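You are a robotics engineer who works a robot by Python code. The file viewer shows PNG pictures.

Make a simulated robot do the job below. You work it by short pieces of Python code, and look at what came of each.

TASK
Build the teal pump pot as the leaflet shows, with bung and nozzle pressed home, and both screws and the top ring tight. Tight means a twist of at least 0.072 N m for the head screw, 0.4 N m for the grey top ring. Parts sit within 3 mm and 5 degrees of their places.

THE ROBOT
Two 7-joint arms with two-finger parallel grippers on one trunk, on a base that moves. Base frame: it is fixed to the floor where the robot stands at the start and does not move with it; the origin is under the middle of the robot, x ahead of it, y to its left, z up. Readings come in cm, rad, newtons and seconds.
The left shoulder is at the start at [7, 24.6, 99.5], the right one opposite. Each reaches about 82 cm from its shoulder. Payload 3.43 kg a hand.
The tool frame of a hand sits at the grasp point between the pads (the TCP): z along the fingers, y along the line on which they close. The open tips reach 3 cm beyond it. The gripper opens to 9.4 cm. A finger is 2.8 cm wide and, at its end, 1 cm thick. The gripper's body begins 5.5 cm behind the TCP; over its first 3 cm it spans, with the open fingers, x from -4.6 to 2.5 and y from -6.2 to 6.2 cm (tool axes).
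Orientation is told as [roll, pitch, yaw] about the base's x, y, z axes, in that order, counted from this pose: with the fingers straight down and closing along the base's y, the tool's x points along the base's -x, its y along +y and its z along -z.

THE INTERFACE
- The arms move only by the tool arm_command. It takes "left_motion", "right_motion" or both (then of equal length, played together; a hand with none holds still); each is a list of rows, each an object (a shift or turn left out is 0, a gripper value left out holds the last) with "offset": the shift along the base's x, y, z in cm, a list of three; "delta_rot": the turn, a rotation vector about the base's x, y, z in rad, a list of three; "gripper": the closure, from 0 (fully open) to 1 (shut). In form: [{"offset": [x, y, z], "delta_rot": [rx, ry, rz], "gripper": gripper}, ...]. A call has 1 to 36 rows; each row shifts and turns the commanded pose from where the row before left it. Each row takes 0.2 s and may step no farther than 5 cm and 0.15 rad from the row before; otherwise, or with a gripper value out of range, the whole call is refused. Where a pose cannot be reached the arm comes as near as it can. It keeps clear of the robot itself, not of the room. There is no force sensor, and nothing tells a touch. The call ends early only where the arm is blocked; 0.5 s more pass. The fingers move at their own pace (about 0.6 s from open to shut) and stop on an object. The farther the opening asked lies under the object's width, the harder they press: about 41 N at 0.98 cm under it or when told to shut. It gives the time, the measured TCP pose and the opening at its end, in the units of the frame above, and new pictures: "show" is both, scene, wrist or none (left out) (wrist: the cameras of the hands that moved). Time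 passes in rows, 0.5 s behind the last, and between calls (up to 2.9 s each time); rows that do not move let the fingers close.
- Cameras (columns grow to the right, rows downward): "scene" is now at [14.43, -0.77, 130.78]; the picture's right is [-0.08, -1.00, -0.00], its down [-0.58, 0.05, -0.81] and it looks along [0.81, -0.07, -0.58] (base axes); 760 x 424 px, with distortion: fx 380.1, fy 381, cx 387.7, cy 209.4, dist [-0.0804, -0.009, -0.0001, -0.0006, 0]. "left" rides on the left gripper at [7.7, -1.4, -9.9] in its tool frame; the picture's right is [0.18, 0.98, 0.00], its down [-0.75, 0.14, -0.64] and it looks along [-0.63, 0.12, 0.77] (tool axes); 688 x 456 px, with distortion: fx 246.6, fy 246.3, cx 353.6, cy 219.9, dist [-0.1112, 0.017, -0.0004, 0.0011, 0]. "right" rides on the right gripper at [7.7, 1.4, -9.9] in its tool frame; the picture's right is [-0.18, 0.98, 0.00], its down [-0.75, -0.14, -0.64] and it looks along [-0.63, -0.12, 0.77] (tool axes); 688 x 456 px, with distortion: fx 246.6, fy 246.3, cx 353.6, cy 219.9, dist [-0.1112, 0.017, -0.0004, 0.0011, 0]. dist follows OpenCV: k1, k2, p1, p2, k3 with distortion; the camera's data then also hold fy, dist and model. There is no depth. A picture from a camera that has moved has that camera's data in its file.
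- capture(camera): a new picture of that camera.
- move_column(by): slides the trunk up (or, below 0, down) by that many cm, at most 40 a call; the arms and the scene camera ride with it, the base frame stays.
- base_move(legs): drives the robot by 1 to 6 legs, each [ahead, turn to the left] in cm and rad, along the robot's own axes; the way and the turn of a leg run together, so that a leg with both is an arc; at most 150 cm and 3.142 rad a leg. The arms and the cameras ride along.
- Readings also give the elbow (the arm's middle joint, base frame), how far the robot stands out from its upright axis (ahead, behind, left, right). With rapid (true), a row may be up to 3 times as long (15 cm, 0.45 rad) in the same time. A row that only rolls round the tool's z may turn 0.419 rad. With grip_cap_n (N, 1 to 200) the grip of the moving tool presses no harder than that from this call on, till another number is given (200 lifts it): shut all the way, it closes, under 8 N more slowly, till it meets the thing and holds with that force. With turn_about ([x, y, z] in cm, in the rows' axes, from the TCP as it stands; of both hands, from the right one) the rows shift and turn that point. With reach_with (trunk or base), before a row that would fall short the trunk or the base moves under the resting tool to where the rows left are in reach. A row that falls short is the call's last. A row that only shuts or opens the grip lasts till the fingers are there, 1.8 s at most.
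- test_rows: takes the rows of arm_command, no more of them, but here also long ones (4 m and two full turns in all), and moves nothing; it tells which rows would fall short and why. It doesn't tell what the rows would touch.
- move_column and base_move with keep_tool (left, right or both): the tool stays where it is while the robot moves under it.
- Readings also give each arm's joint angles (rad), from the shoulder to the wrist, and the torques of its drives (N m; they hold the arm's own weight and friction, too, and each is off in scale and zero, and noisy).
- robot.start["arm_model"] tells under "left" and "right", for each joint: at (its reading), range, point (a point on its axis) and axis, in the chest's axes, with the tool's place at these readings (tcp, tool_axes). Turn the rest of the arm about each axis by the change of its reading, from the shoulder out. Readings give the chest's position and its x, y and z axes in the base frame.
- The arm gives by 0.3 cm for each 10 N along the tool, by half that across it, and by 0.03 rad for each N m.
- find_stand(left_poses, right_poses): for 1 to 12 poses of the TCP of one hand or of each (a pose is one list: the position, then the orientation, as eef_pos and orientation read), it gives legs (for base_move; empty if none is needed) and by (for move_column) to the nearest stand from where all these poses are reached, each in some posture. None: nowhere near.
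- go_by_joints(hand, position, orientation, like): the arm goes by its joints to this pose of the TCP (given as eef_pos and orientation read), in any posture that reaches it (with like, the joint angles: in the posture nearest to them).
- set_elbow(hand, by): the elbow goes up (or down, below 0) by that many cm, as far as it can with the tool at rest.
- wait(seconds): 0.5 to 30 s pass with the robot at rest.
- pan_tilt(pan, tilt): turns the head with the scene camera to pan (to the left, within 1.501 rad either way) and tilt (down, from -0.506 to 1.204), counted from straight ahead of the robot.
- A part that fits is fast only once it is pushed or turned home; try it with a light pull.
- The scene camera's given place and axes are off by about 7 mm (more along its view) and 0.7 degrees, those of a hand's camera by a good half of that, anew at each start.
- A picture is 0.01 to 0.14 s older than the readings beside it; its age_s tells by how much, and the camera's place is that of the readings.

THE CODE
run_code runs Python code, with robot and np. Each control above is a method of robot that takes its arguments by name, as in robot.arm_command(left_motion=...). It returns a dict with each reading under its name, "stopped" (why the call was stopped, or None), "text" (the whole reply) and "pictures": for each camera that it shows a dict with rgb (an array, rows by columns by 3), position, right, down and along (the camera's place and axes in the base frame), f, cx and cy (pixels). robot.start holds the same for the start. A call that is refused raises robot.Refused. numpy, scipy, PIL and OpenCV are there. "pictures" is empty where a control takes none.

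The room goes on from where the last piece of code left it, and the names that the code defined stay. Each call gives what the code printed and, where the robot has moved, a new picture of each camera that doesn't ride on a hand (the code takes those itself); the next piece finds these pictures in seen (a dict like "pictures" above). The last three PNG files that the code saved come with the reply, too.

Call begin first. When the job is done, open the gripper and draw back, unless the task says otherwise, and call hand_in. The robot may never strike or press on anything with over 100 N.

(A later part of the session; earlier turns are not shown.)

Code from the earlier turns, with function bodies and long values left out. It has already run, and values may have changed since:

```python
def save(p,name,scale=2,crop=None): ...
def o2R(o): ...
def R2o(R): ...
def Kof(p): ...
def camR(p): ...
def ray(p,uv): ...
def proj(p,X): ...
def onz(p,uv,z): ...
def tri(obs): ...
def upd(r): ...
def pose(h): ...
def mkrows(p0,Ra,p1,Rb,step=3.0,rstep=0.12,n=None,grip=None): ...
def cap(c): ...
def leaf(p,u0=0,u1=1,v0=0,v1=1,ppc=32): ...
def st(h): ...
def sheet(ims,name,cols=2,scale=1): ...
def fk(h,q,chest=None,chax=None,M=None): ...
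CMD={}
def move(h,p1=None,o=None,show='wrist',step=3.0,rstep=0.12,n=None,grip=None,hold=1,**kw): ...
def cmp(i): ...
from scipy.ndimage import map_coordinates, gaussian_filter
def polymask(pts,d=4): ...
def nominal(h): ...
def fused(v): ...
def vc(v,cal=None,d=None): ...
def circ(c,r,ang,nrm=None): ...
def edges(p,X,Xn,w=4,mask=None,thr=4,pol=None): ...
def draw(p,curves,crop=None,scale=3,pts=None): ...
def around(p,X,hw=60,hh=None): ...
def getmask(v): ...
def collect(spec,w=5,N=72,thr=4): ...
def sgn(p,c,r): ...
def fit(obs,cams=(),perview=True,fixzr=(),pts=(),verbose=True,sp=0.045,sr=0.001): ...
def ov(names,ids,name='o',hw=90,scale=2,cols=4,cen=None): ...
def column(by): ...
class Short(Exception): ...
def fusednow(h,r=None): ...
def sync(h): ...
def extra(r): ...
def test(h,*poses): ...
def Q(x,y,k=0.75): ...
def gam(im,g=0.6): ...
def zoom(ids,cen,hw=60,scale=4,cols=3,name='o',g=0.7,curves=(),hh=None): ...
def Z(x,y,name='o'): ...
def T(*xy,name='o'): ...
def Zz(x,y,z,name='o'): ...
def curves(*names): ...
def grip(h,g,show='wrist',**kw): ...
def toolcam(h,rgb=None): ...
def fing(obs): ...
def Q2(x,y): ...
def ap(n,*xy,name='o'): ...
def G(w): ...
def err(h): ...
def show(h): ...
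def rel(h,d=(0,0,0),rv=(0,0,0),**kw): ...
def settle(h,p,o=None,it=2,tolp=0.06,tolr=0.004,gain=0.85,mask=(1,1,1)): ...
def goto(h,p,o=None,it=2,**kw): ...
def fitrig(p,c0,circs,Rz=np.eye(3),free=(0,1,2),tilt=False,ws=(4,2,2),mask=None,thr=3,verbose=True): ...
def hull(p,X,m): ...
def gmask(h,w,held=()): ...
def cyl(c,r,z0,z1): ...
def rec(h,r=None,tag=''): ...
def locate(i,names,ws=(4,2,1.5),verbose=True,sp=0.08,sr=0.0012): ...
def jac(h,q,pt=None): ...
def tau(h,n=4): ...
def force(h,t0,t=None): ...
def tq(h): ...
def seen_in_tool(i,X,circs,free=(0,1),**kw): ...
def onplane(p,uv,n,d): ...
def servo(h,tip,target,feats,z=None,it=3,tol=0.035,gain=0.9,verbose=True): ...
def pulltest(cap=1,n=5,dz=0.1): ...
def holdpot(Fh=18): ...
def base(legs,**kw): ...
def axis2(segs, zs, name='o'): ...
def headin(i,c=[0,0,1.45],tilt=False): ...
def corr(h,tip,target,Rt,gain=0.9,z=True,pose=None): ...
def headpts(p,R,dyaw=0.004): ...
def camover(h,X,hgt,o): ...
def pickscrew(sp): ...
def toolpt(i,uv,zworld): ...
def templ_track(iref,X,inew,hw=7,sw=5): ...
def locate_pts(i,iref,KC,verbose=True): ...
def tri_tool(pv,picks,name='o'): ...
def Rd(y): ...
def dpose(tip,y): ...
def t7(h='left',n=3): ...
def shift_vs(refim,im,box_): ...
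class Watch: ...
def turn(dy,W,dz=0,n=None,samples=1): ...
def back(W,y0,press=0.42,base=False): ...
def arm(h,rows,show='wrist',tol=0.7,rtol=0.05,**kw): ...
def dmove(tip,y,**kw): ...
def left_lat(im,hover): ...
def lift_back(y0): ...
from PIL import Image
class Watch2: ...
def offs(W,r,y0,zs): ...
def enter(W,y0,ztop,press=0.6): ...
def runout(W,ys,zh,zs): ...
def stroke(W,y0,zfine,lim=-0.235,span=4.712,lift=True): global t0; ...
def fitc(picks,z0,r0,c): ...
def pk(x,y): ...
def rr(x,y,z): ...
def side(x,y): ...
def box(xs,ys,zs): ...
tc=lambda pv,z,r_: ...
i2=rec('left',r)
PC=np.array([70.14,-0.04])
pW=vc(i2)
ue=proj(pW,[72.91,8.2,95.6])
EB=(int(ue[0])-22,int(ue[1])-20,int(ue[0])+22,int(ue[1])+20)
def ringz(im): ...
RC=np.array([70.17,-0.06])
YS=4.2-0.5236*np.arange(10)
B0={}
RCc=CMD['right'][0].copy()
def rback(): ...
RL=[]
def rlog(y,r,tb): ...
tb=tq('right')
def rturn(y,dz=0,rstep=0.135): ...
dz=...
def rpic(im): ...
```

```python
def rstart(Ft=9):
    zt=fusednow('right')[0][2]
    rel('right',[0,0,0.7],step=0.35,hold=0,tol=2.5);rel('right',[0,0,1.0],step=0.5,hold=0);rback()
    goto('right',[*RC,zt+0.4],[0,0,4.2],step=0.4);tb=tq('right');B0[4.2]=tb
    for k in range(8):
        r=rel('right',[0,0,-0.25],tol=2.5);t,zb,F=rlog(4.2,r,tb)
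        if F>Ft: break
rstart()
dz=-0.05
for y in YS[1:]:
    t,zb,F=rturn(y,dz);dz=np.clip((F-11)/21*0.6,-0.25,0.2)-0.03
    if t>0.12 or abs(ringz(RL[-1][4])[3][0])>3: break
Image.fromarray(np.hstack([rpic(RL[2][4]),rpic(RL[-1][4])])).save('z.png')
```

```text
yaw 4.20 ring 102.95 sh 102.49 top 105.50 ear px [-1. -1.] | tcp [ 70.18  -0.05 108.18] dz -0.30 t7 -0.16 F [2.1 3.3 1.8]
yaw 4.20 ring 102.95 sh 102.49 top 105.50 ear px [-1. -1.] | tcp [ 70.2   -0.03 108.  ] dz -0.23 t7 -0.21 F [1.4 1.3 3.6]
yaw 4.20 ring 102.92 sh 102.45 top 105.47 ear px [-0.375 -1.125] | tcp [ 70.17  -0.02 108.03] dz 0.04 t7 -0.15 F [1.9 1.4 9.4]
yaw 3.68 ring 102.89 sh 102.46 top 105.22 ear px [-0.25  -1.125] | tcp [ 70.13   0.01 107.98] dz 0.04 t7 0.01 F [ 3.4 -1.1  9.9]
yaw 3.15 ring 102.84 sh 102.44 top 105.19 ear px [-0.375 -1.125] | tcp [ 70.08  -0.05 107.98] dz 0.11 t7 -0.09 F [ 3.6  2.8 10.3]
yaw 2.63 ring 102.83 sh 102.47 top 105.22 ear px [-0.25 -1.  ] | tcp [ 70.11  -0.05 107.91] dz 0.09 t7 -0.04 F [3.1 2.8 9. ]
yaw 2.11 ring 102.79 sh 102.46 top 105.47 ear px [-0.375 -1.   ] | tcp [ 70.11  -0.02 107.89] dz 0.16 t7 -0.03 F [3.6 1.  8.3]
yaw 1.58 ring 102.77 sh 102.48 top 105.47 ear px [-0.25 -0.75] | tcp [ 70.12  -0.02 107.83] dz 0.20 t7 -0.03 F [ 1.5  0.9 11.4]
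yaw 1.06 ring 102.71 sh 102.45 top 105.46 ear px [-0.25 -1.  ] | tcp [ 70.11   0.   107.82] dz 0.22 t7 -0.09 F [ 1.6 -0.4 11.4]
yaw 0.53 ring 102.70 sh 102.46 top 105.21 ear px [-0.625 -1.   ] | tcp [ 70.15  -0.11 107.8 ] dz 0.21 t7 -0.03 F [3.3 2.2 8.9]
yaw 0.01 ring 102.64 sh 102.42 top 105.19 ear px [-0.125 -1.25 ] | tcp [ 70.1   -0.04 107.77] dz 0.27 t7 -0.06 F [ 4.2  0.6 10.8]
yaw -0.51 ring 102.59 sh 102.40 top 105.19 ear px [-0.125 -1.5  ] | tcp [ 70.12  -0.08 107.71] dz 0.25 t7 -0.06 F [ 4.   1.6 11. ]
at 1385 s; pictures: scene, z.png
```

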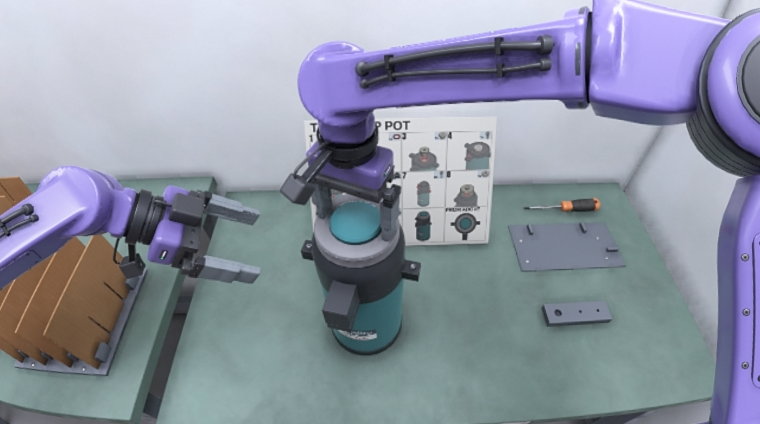

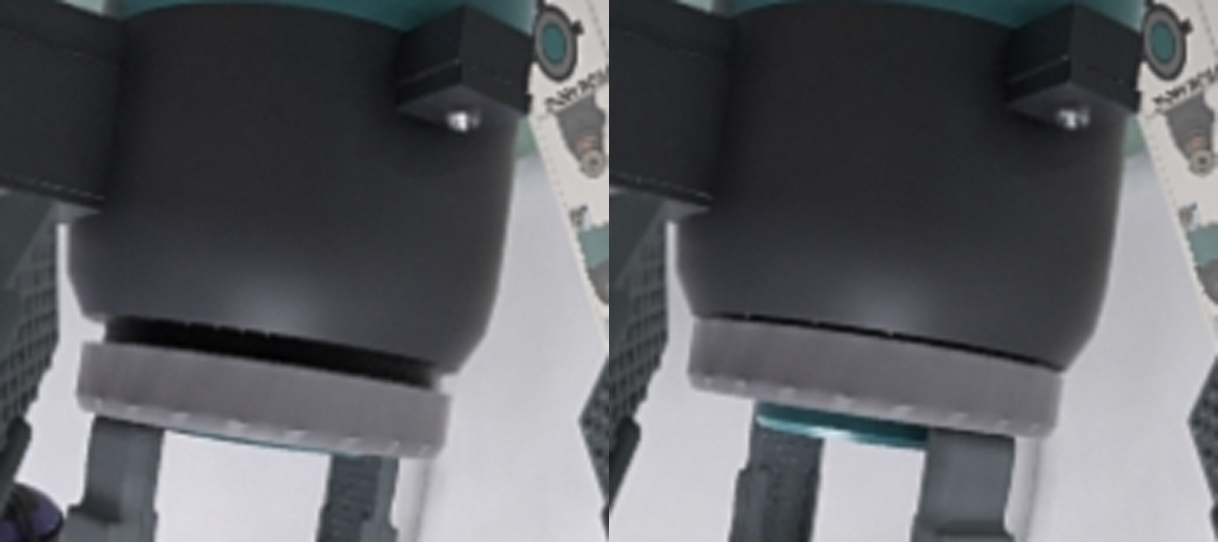

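```python
rstart(Ft=22);n0=len(RL);sh0=ringz(RL[-1][4])[3]
dz=0;y=4.2
for k in range(24):
    y-=0.135;t,zb,F=rturn(y,dz);dz=np.clip((F-26)/21*0.5,-0.15,0.15)
    if t>0.50 or abs(ringz(RL[-1][4])[3][0]-sh0[0])>2.5: break
Image.fromarray(np.hstack([rpic(RL[n0-1][4]),rpic(RL[-1][4])])).save('z.png')
```

```text
yaw 4.20 ring 102.67 sh 102.47 top 105.50 ear px [-1. -1.] | tcp [ 70.22  -0.11 107.96] dz -0.24 t7 -0.15 F [-0.9 -2.3  0.8]
yaw 4.20 ring 102.66 sh 102.47 top 105.50 ear px [-1. -1.] | tcp [ 70.13  -0.11 107.75] dz -0.20 t7 -0.23 F [-1.4 -2.6  2.3]
yaw 4.20 ring 102.65 sh 102.45 top 105.49 ear px [-0.75  -1.125] | tcp [ 70.16  -0.1  107.66] dz -0.04 t7 -0.17 F [ 0.1 -1.5  6.9]
yaw 4.20 ring 102.64 sh 102.45 top 105.49 ear px [-0.5 -1. ] | tcp [ 70.15  -0.1  107.67] dz 0.22 t7 -0.19 F [-0.4 -3.  11.6]
yaw 4.20 ring 102.63 sh 102.43 top 105.48 ear px [-0.125 -1.125] | tcp [ 70.15  -0.09 107.69] dz 0.49 t7 -0.23 F [ 0.1 -3.9 18.8]
yaw 4.20 ring 102.62 sh 102.42 top 105.46 ear px [ 0.125 -1.125] | tcp [ 70.13  -0.06 107.61] dz 0.66 t7 -0.15 F [ 4.4  1.3 23.1]
yaw 4.07 ring 102.60 sh 102.41 top 105.45 ear px [ 0.375 -1.25 ] | tcp [ 70.21  -0.08 107.75] dz 0.80 t7 -0.04 F [ 1.8 -2.5 21.9]
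yaw 3.93 ring 102.56 sh 102.37 top 105.43 ear px [ 0.75 -1.5 ] | tcp [ 70.2   -0.04 107.78] dz 0.93 t7 -0.07 F [ 4.3 -2.5 25.4]
yaw 3.80 ring 102.56 sh 102.37 top 105.16 ear px [ 0.625 -1.5  ] | tcp [ 70.17  -0.12 107.74] dz 0.90 t7 -0.03 F [ 4.9 -3.1 25. ]
yaw 3.66 ring 102.53 sh 102.35 top 105.14 ear px [ 0.75 -1.75] | tcp [ 70.13  -0.06 107.68] dz 0.87 t7 -0.07 F [ 2.5 -3.7 23.3]
yaw 3.53 ring 102.53 sh 102.36 top 105.14 ear px [ 0.75  -1.625] | tcp [ 70.14  -0.1  107.63] dz 0.88 t7 -0.06 F [ 3.8 -1.7 25.2]
yaw 3.39 ring 102.52 sh 102.35 top 105.14 ear px [ 0.75  -1.625] | tcp [ 70.1   -0.11 107.61] dz 0.87 t7 0.00 F [ 5.7  2.2 25.3]
yaw 3.26 ring 102.50 sh 102.33 top 105.12 ear px [ 0.5   -1.875] | tcp [ 70.17  -0.13 107.61] dz 0.90 t7 -0.05 F [ 5.7  1.7 25.9]
yaw 3.12 ring 102.51 sh 102.35 top 105.15 ear px [ 0.625 -1.625] | tcp [ 70.16  -0.08 107.66] dz 0.95 t7 0.01 F [ 3.1 -0.1 25.4]
yaw 2.99 ring 102.50 sh 102.34 top 105.15 ear px [ 0.75 -1.75] | tcp [ 70.14  -0.12 107.66] dz 0.97 t7 -0.03 F [ 2.8  0.2 25.6]
yaw 2.85 ring 102.49 sh 102.33 top 105.15 ear px [ 0.75 -1.75] | tcp [ 70.11  -0.06 107.59] dz 0.90 t7 -0.04 F [ 7.5  4.  26.3]
yaw 2.72 ring 102.48 sh 102.33 top 105.15 ear px [ 0.625 -1.75 ] | tcp [ 70.11  -0.09 107.61] dz 0.91 t7 -0.08 F [ 6.2  2.7 26.1]
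yaw 2.58 ring 102.46 sh 102.30 top 105.13 ear px [ 0.5 -2. ] | tcp [ 70.14  -0.02 107.61] dz 0.91 t7 0.00 F [ 5.4  1.3 25.1]
yaw 2.45 ring 102.48 sh 102.32 top 105.15 ear px [ 0.75 -1.75] | tcp [ 70.15  -0.08 107.64] dz 0.96 t7 -0.03 F [ 4.7  1.2 25.7]
yaw 2.31 ring 102.44 sh 102.29 top 105.13 ear px [ 1.125 -1.875] | tcp [ 70.11  -0.12 107.61] dz 0.95 t7 -0.09 F [ 4.   0.5 26.3]
yaw 2.18 ring 102.49 sh 102.34 top 105.41 ear px [ 0.625 -1.125] | tcp [ 70.15  -0.09 107.6 ] dz 0.93 t7 -0.06 F [ 5.   2.3 25.7]
yaw 2.04 ring 102.44 sh 102.29 top 105.37 ear px [ 0.75  -1.625] | tcp [ 70.13  -0.09 107.63] dz 0.96 t7 -0.03 F [ 3.8  3.1 25.1]
yaw 1.91 ring 102.48 sh 102.33 top 105.42 ear px [ 0.5   -1.125] | tcp [ 70.03  -0.08 107.58] dz 0.94 t7 -0.04 F [ 2.2  2.8 23.8]
yaw 1.77 ring 102.43 sh 102.29 top 105.38 ear px [ 0.75 -1.5 ] | tcp [ 70.08  -0.03 107.61] dz 1.02 t7 0.01 F [ 4.8  0.9 23.7]
yaw 1.64 ring 102.41 sh 102.26 top 105.37 ear px [ 1.   -1.75] | tcp [ 70.07  -0.08 107.57] dz 1.03 t7 -0.04 F [ 6.   1.3 26. ]
yaw 1.50 ring 102.41 sh 102.26 top 105.38 ear px [ 0.875 -1.75 ] | tcp [ 70.09  -0.05 107.57] dz 1.03 t7 0.04 F [ 4.5  0.8 26.6]
yaw 1.37 ring 102.41 sh 102.27 top 105.39 ear px [ 0.875 -1.375] | tcp [ 70.1   0.  107.5] dz 0.95 t7 0.30 F [ 5.3  3.1 23.8]
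yaw 1.23 ring 102.39 sh 102.56 top 105.38 ear px [ 0.875 -1.625] | tcp [ 70.08  -0.1  107.51] dz 1.01 t7 0.37 F [ 2.9 -0.6 25.9]
yaw 1.10 ring 102.38 sh 102.55 top 105.39 ear px [ 1.    -1.625] | tcp [ 70.07  -0.05 107.47] dz 0.96 t7 0.56 F [ 3.3  0.7 26.8]
at 1414 s; pictures: scene, z.png
```

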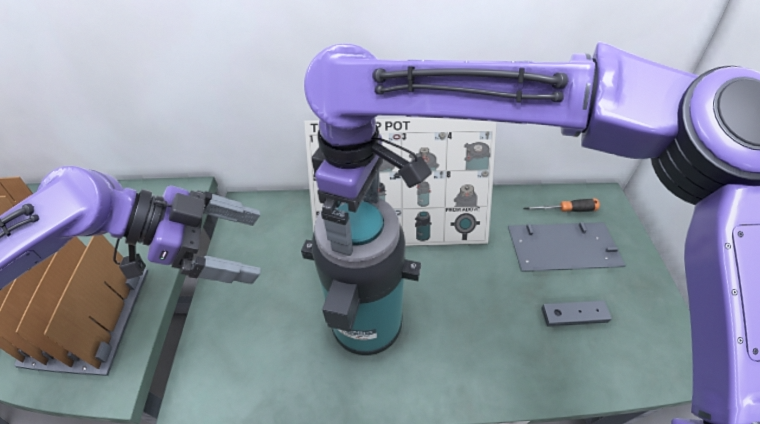

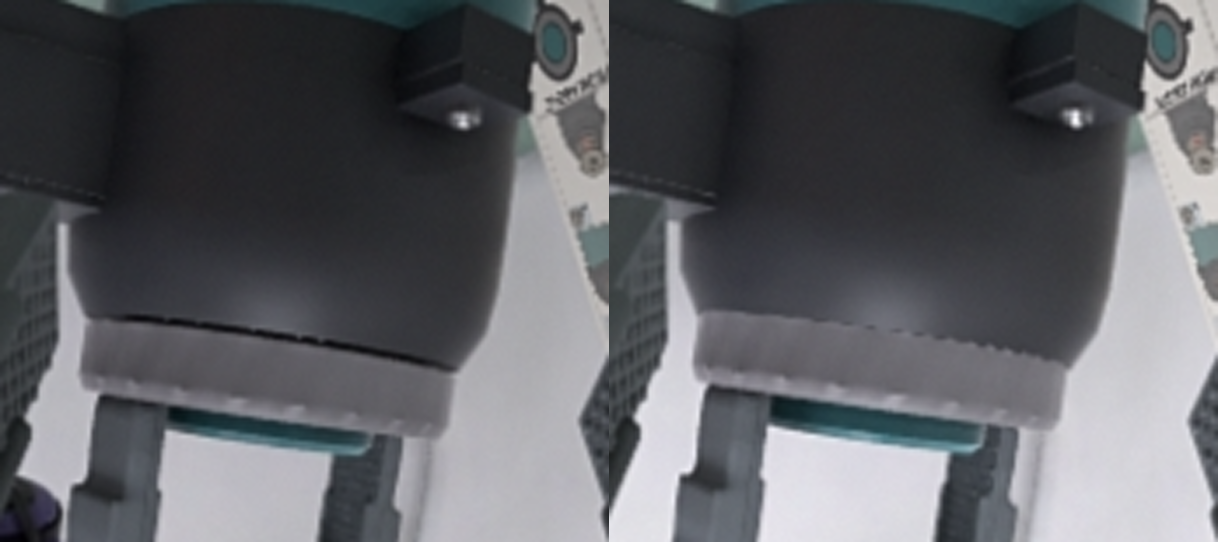

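```python
print([upd(robot.wait(seconds=0.5))['right_joint torques'][6] for _ in range(3)])
rel('right',[0,0,1.4],step=0.35,hold=0,tol=2.5,rtol=0.1);r=rel('right',[0,0,3],step=1.0);print('free t7',tq('right')[6])
im=cap('left')['rgb'];print(ringz(im))
sync('right');r=move('right',[72,0,114],[0,0,0],grip=0.0);r=rel('right',n=1,hold=0);iA=rec('right',r)
r=rel('left',n=1,hold=0);iB=rec('left',r)
move('right',[68,-22,113],hold=0);r=move('right',[66,-17,100],[0,-0.9,1.3]);r=rel('right',n=1,hold=0);iC=rec('right',r)
r=move('left',[66,17,98],[0,-0.9,-1.3]);r=rel('left',n=1,hold=0);iD=rec('left',r)
zoom([iA,iB,iC,iD],[[70.14,0,102],[70.14,0,101],[68,0,98],[68,0,98]],hw=140,hh=105,scale=2.5,cols=2,g=0.7)
```

```text
[0.49, 0.52, 0.52]
free t7 -0.17
(np.float64(102.47000000000044), np.float64(102.65000000000053), np.float64(105.47000000000197), array([-0.875, -1.125]))
at 1429 s; pictures: scene, o.png
```

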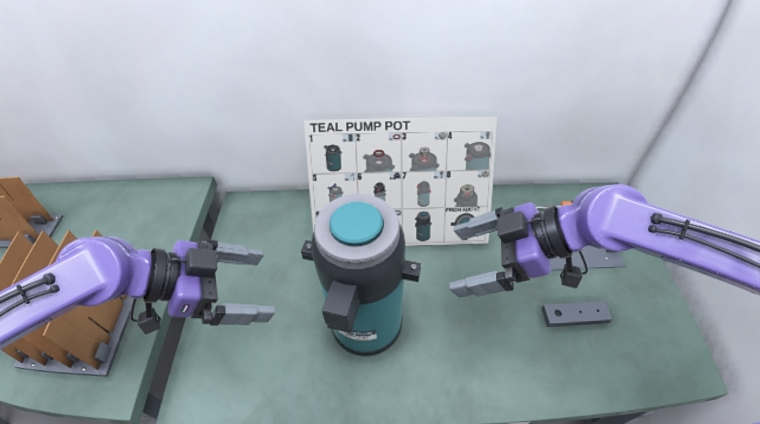

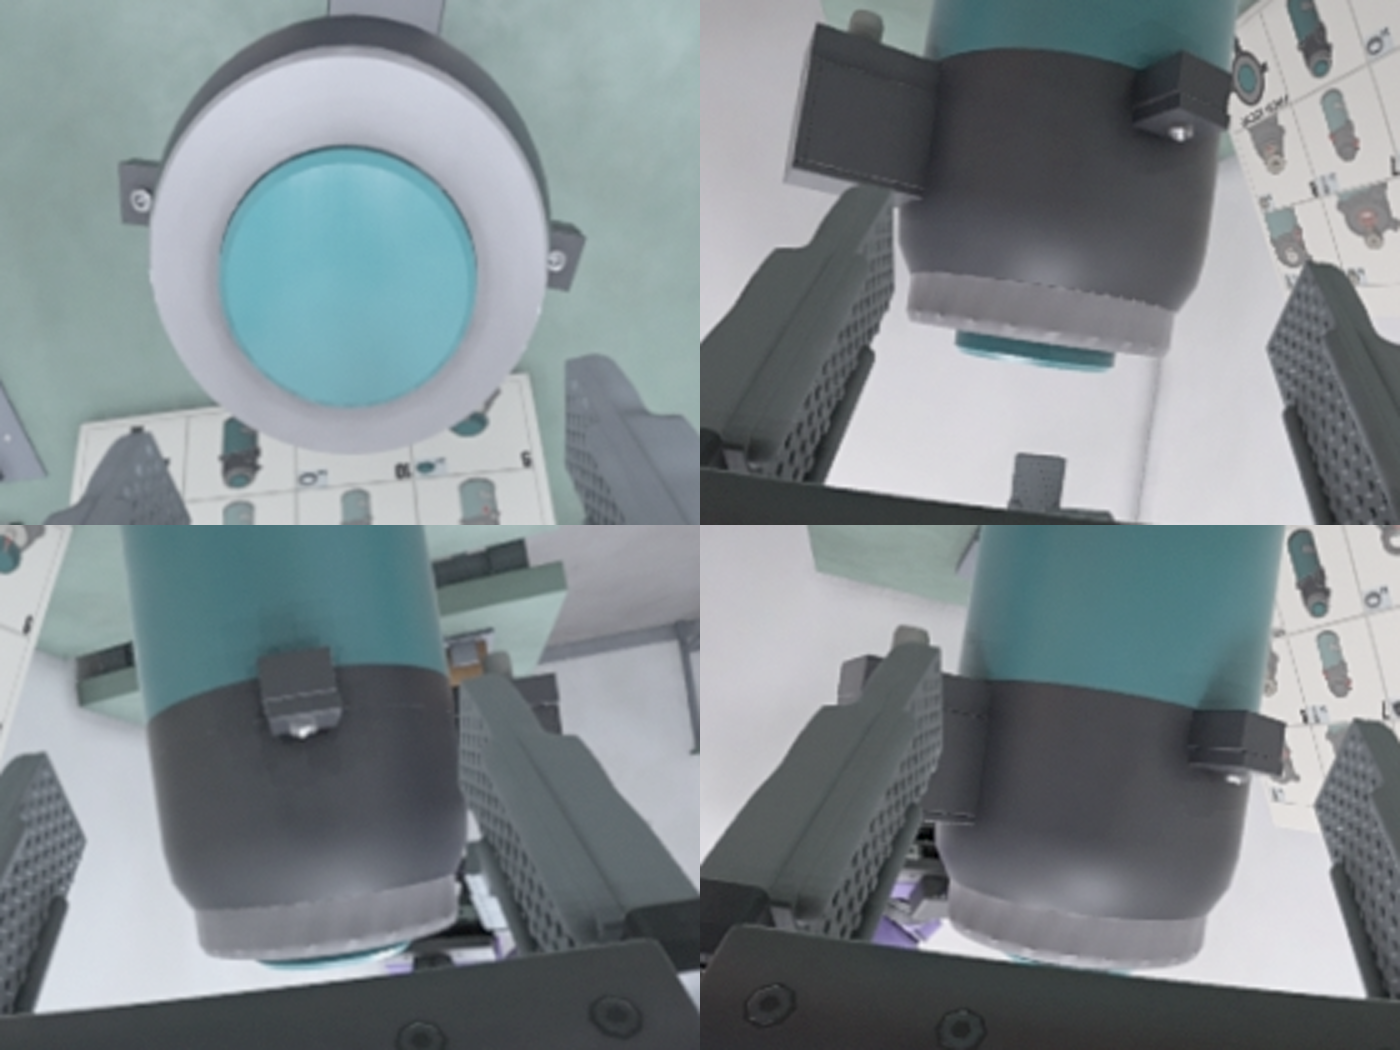

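```python
move('left',[64,26,108],[0,-0.4,-0.6],hold=0);move('left',[56,30,112],[0,0,0],grip=0.0)
move('right',[65,-27,108],[0,-0.4,0.6],hold=0);move('right',[56,-32,112],[0,0,0],grip=0.0)
base([[-15,0]]);upd(robot.wait(seconds=2));st('left');st('right')
Image.fromarray(np.vstack([robot.start['pictures']['scene']['rgb'],cap('scene')['rgb']])).resize((1140,1272),Image.LANCZOS).save('z.png')
```

```text
base None [7.13, -0.3, 0.0] [6.93, 0.08, 117.5] [1.0, -0.0004, 0.0016] []
left [40.81, 29.86, 111.85] [-0.001, -0.004, -0.006] w 9.4 q [2.306, 1.471, 1.295, 2.33, -0.335, -2.335, 1.761] t 1441.1 []
right [40.91, -31.84, 112.11] [0.003, 0.003, 0.007] w 9.38 q [2.574, 1.515, 1.026, 2.302, -0.309, -2.395, 1.726] t 1441.1 []
at 1441 s; pictures: scene, z.png
```

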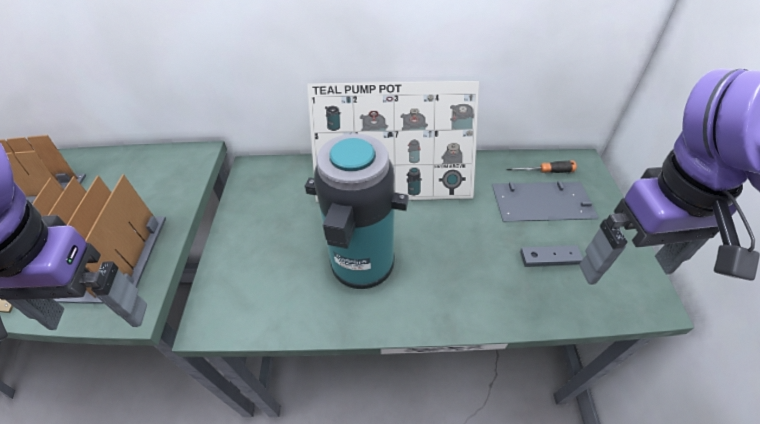

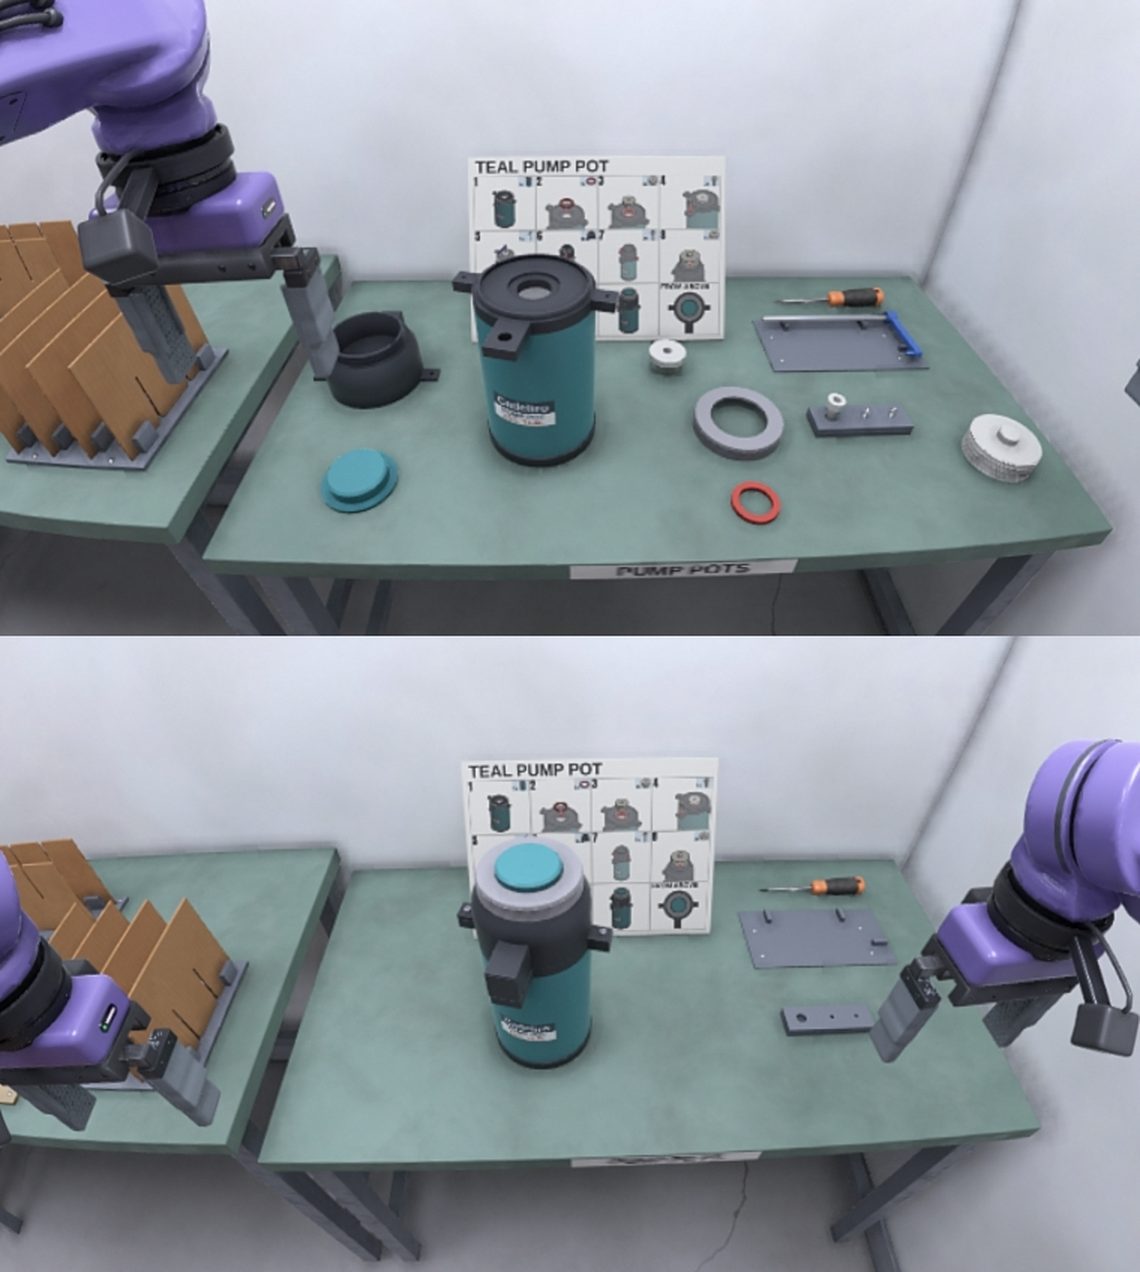

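Request:
hand_in()

```text
Handed in.
```

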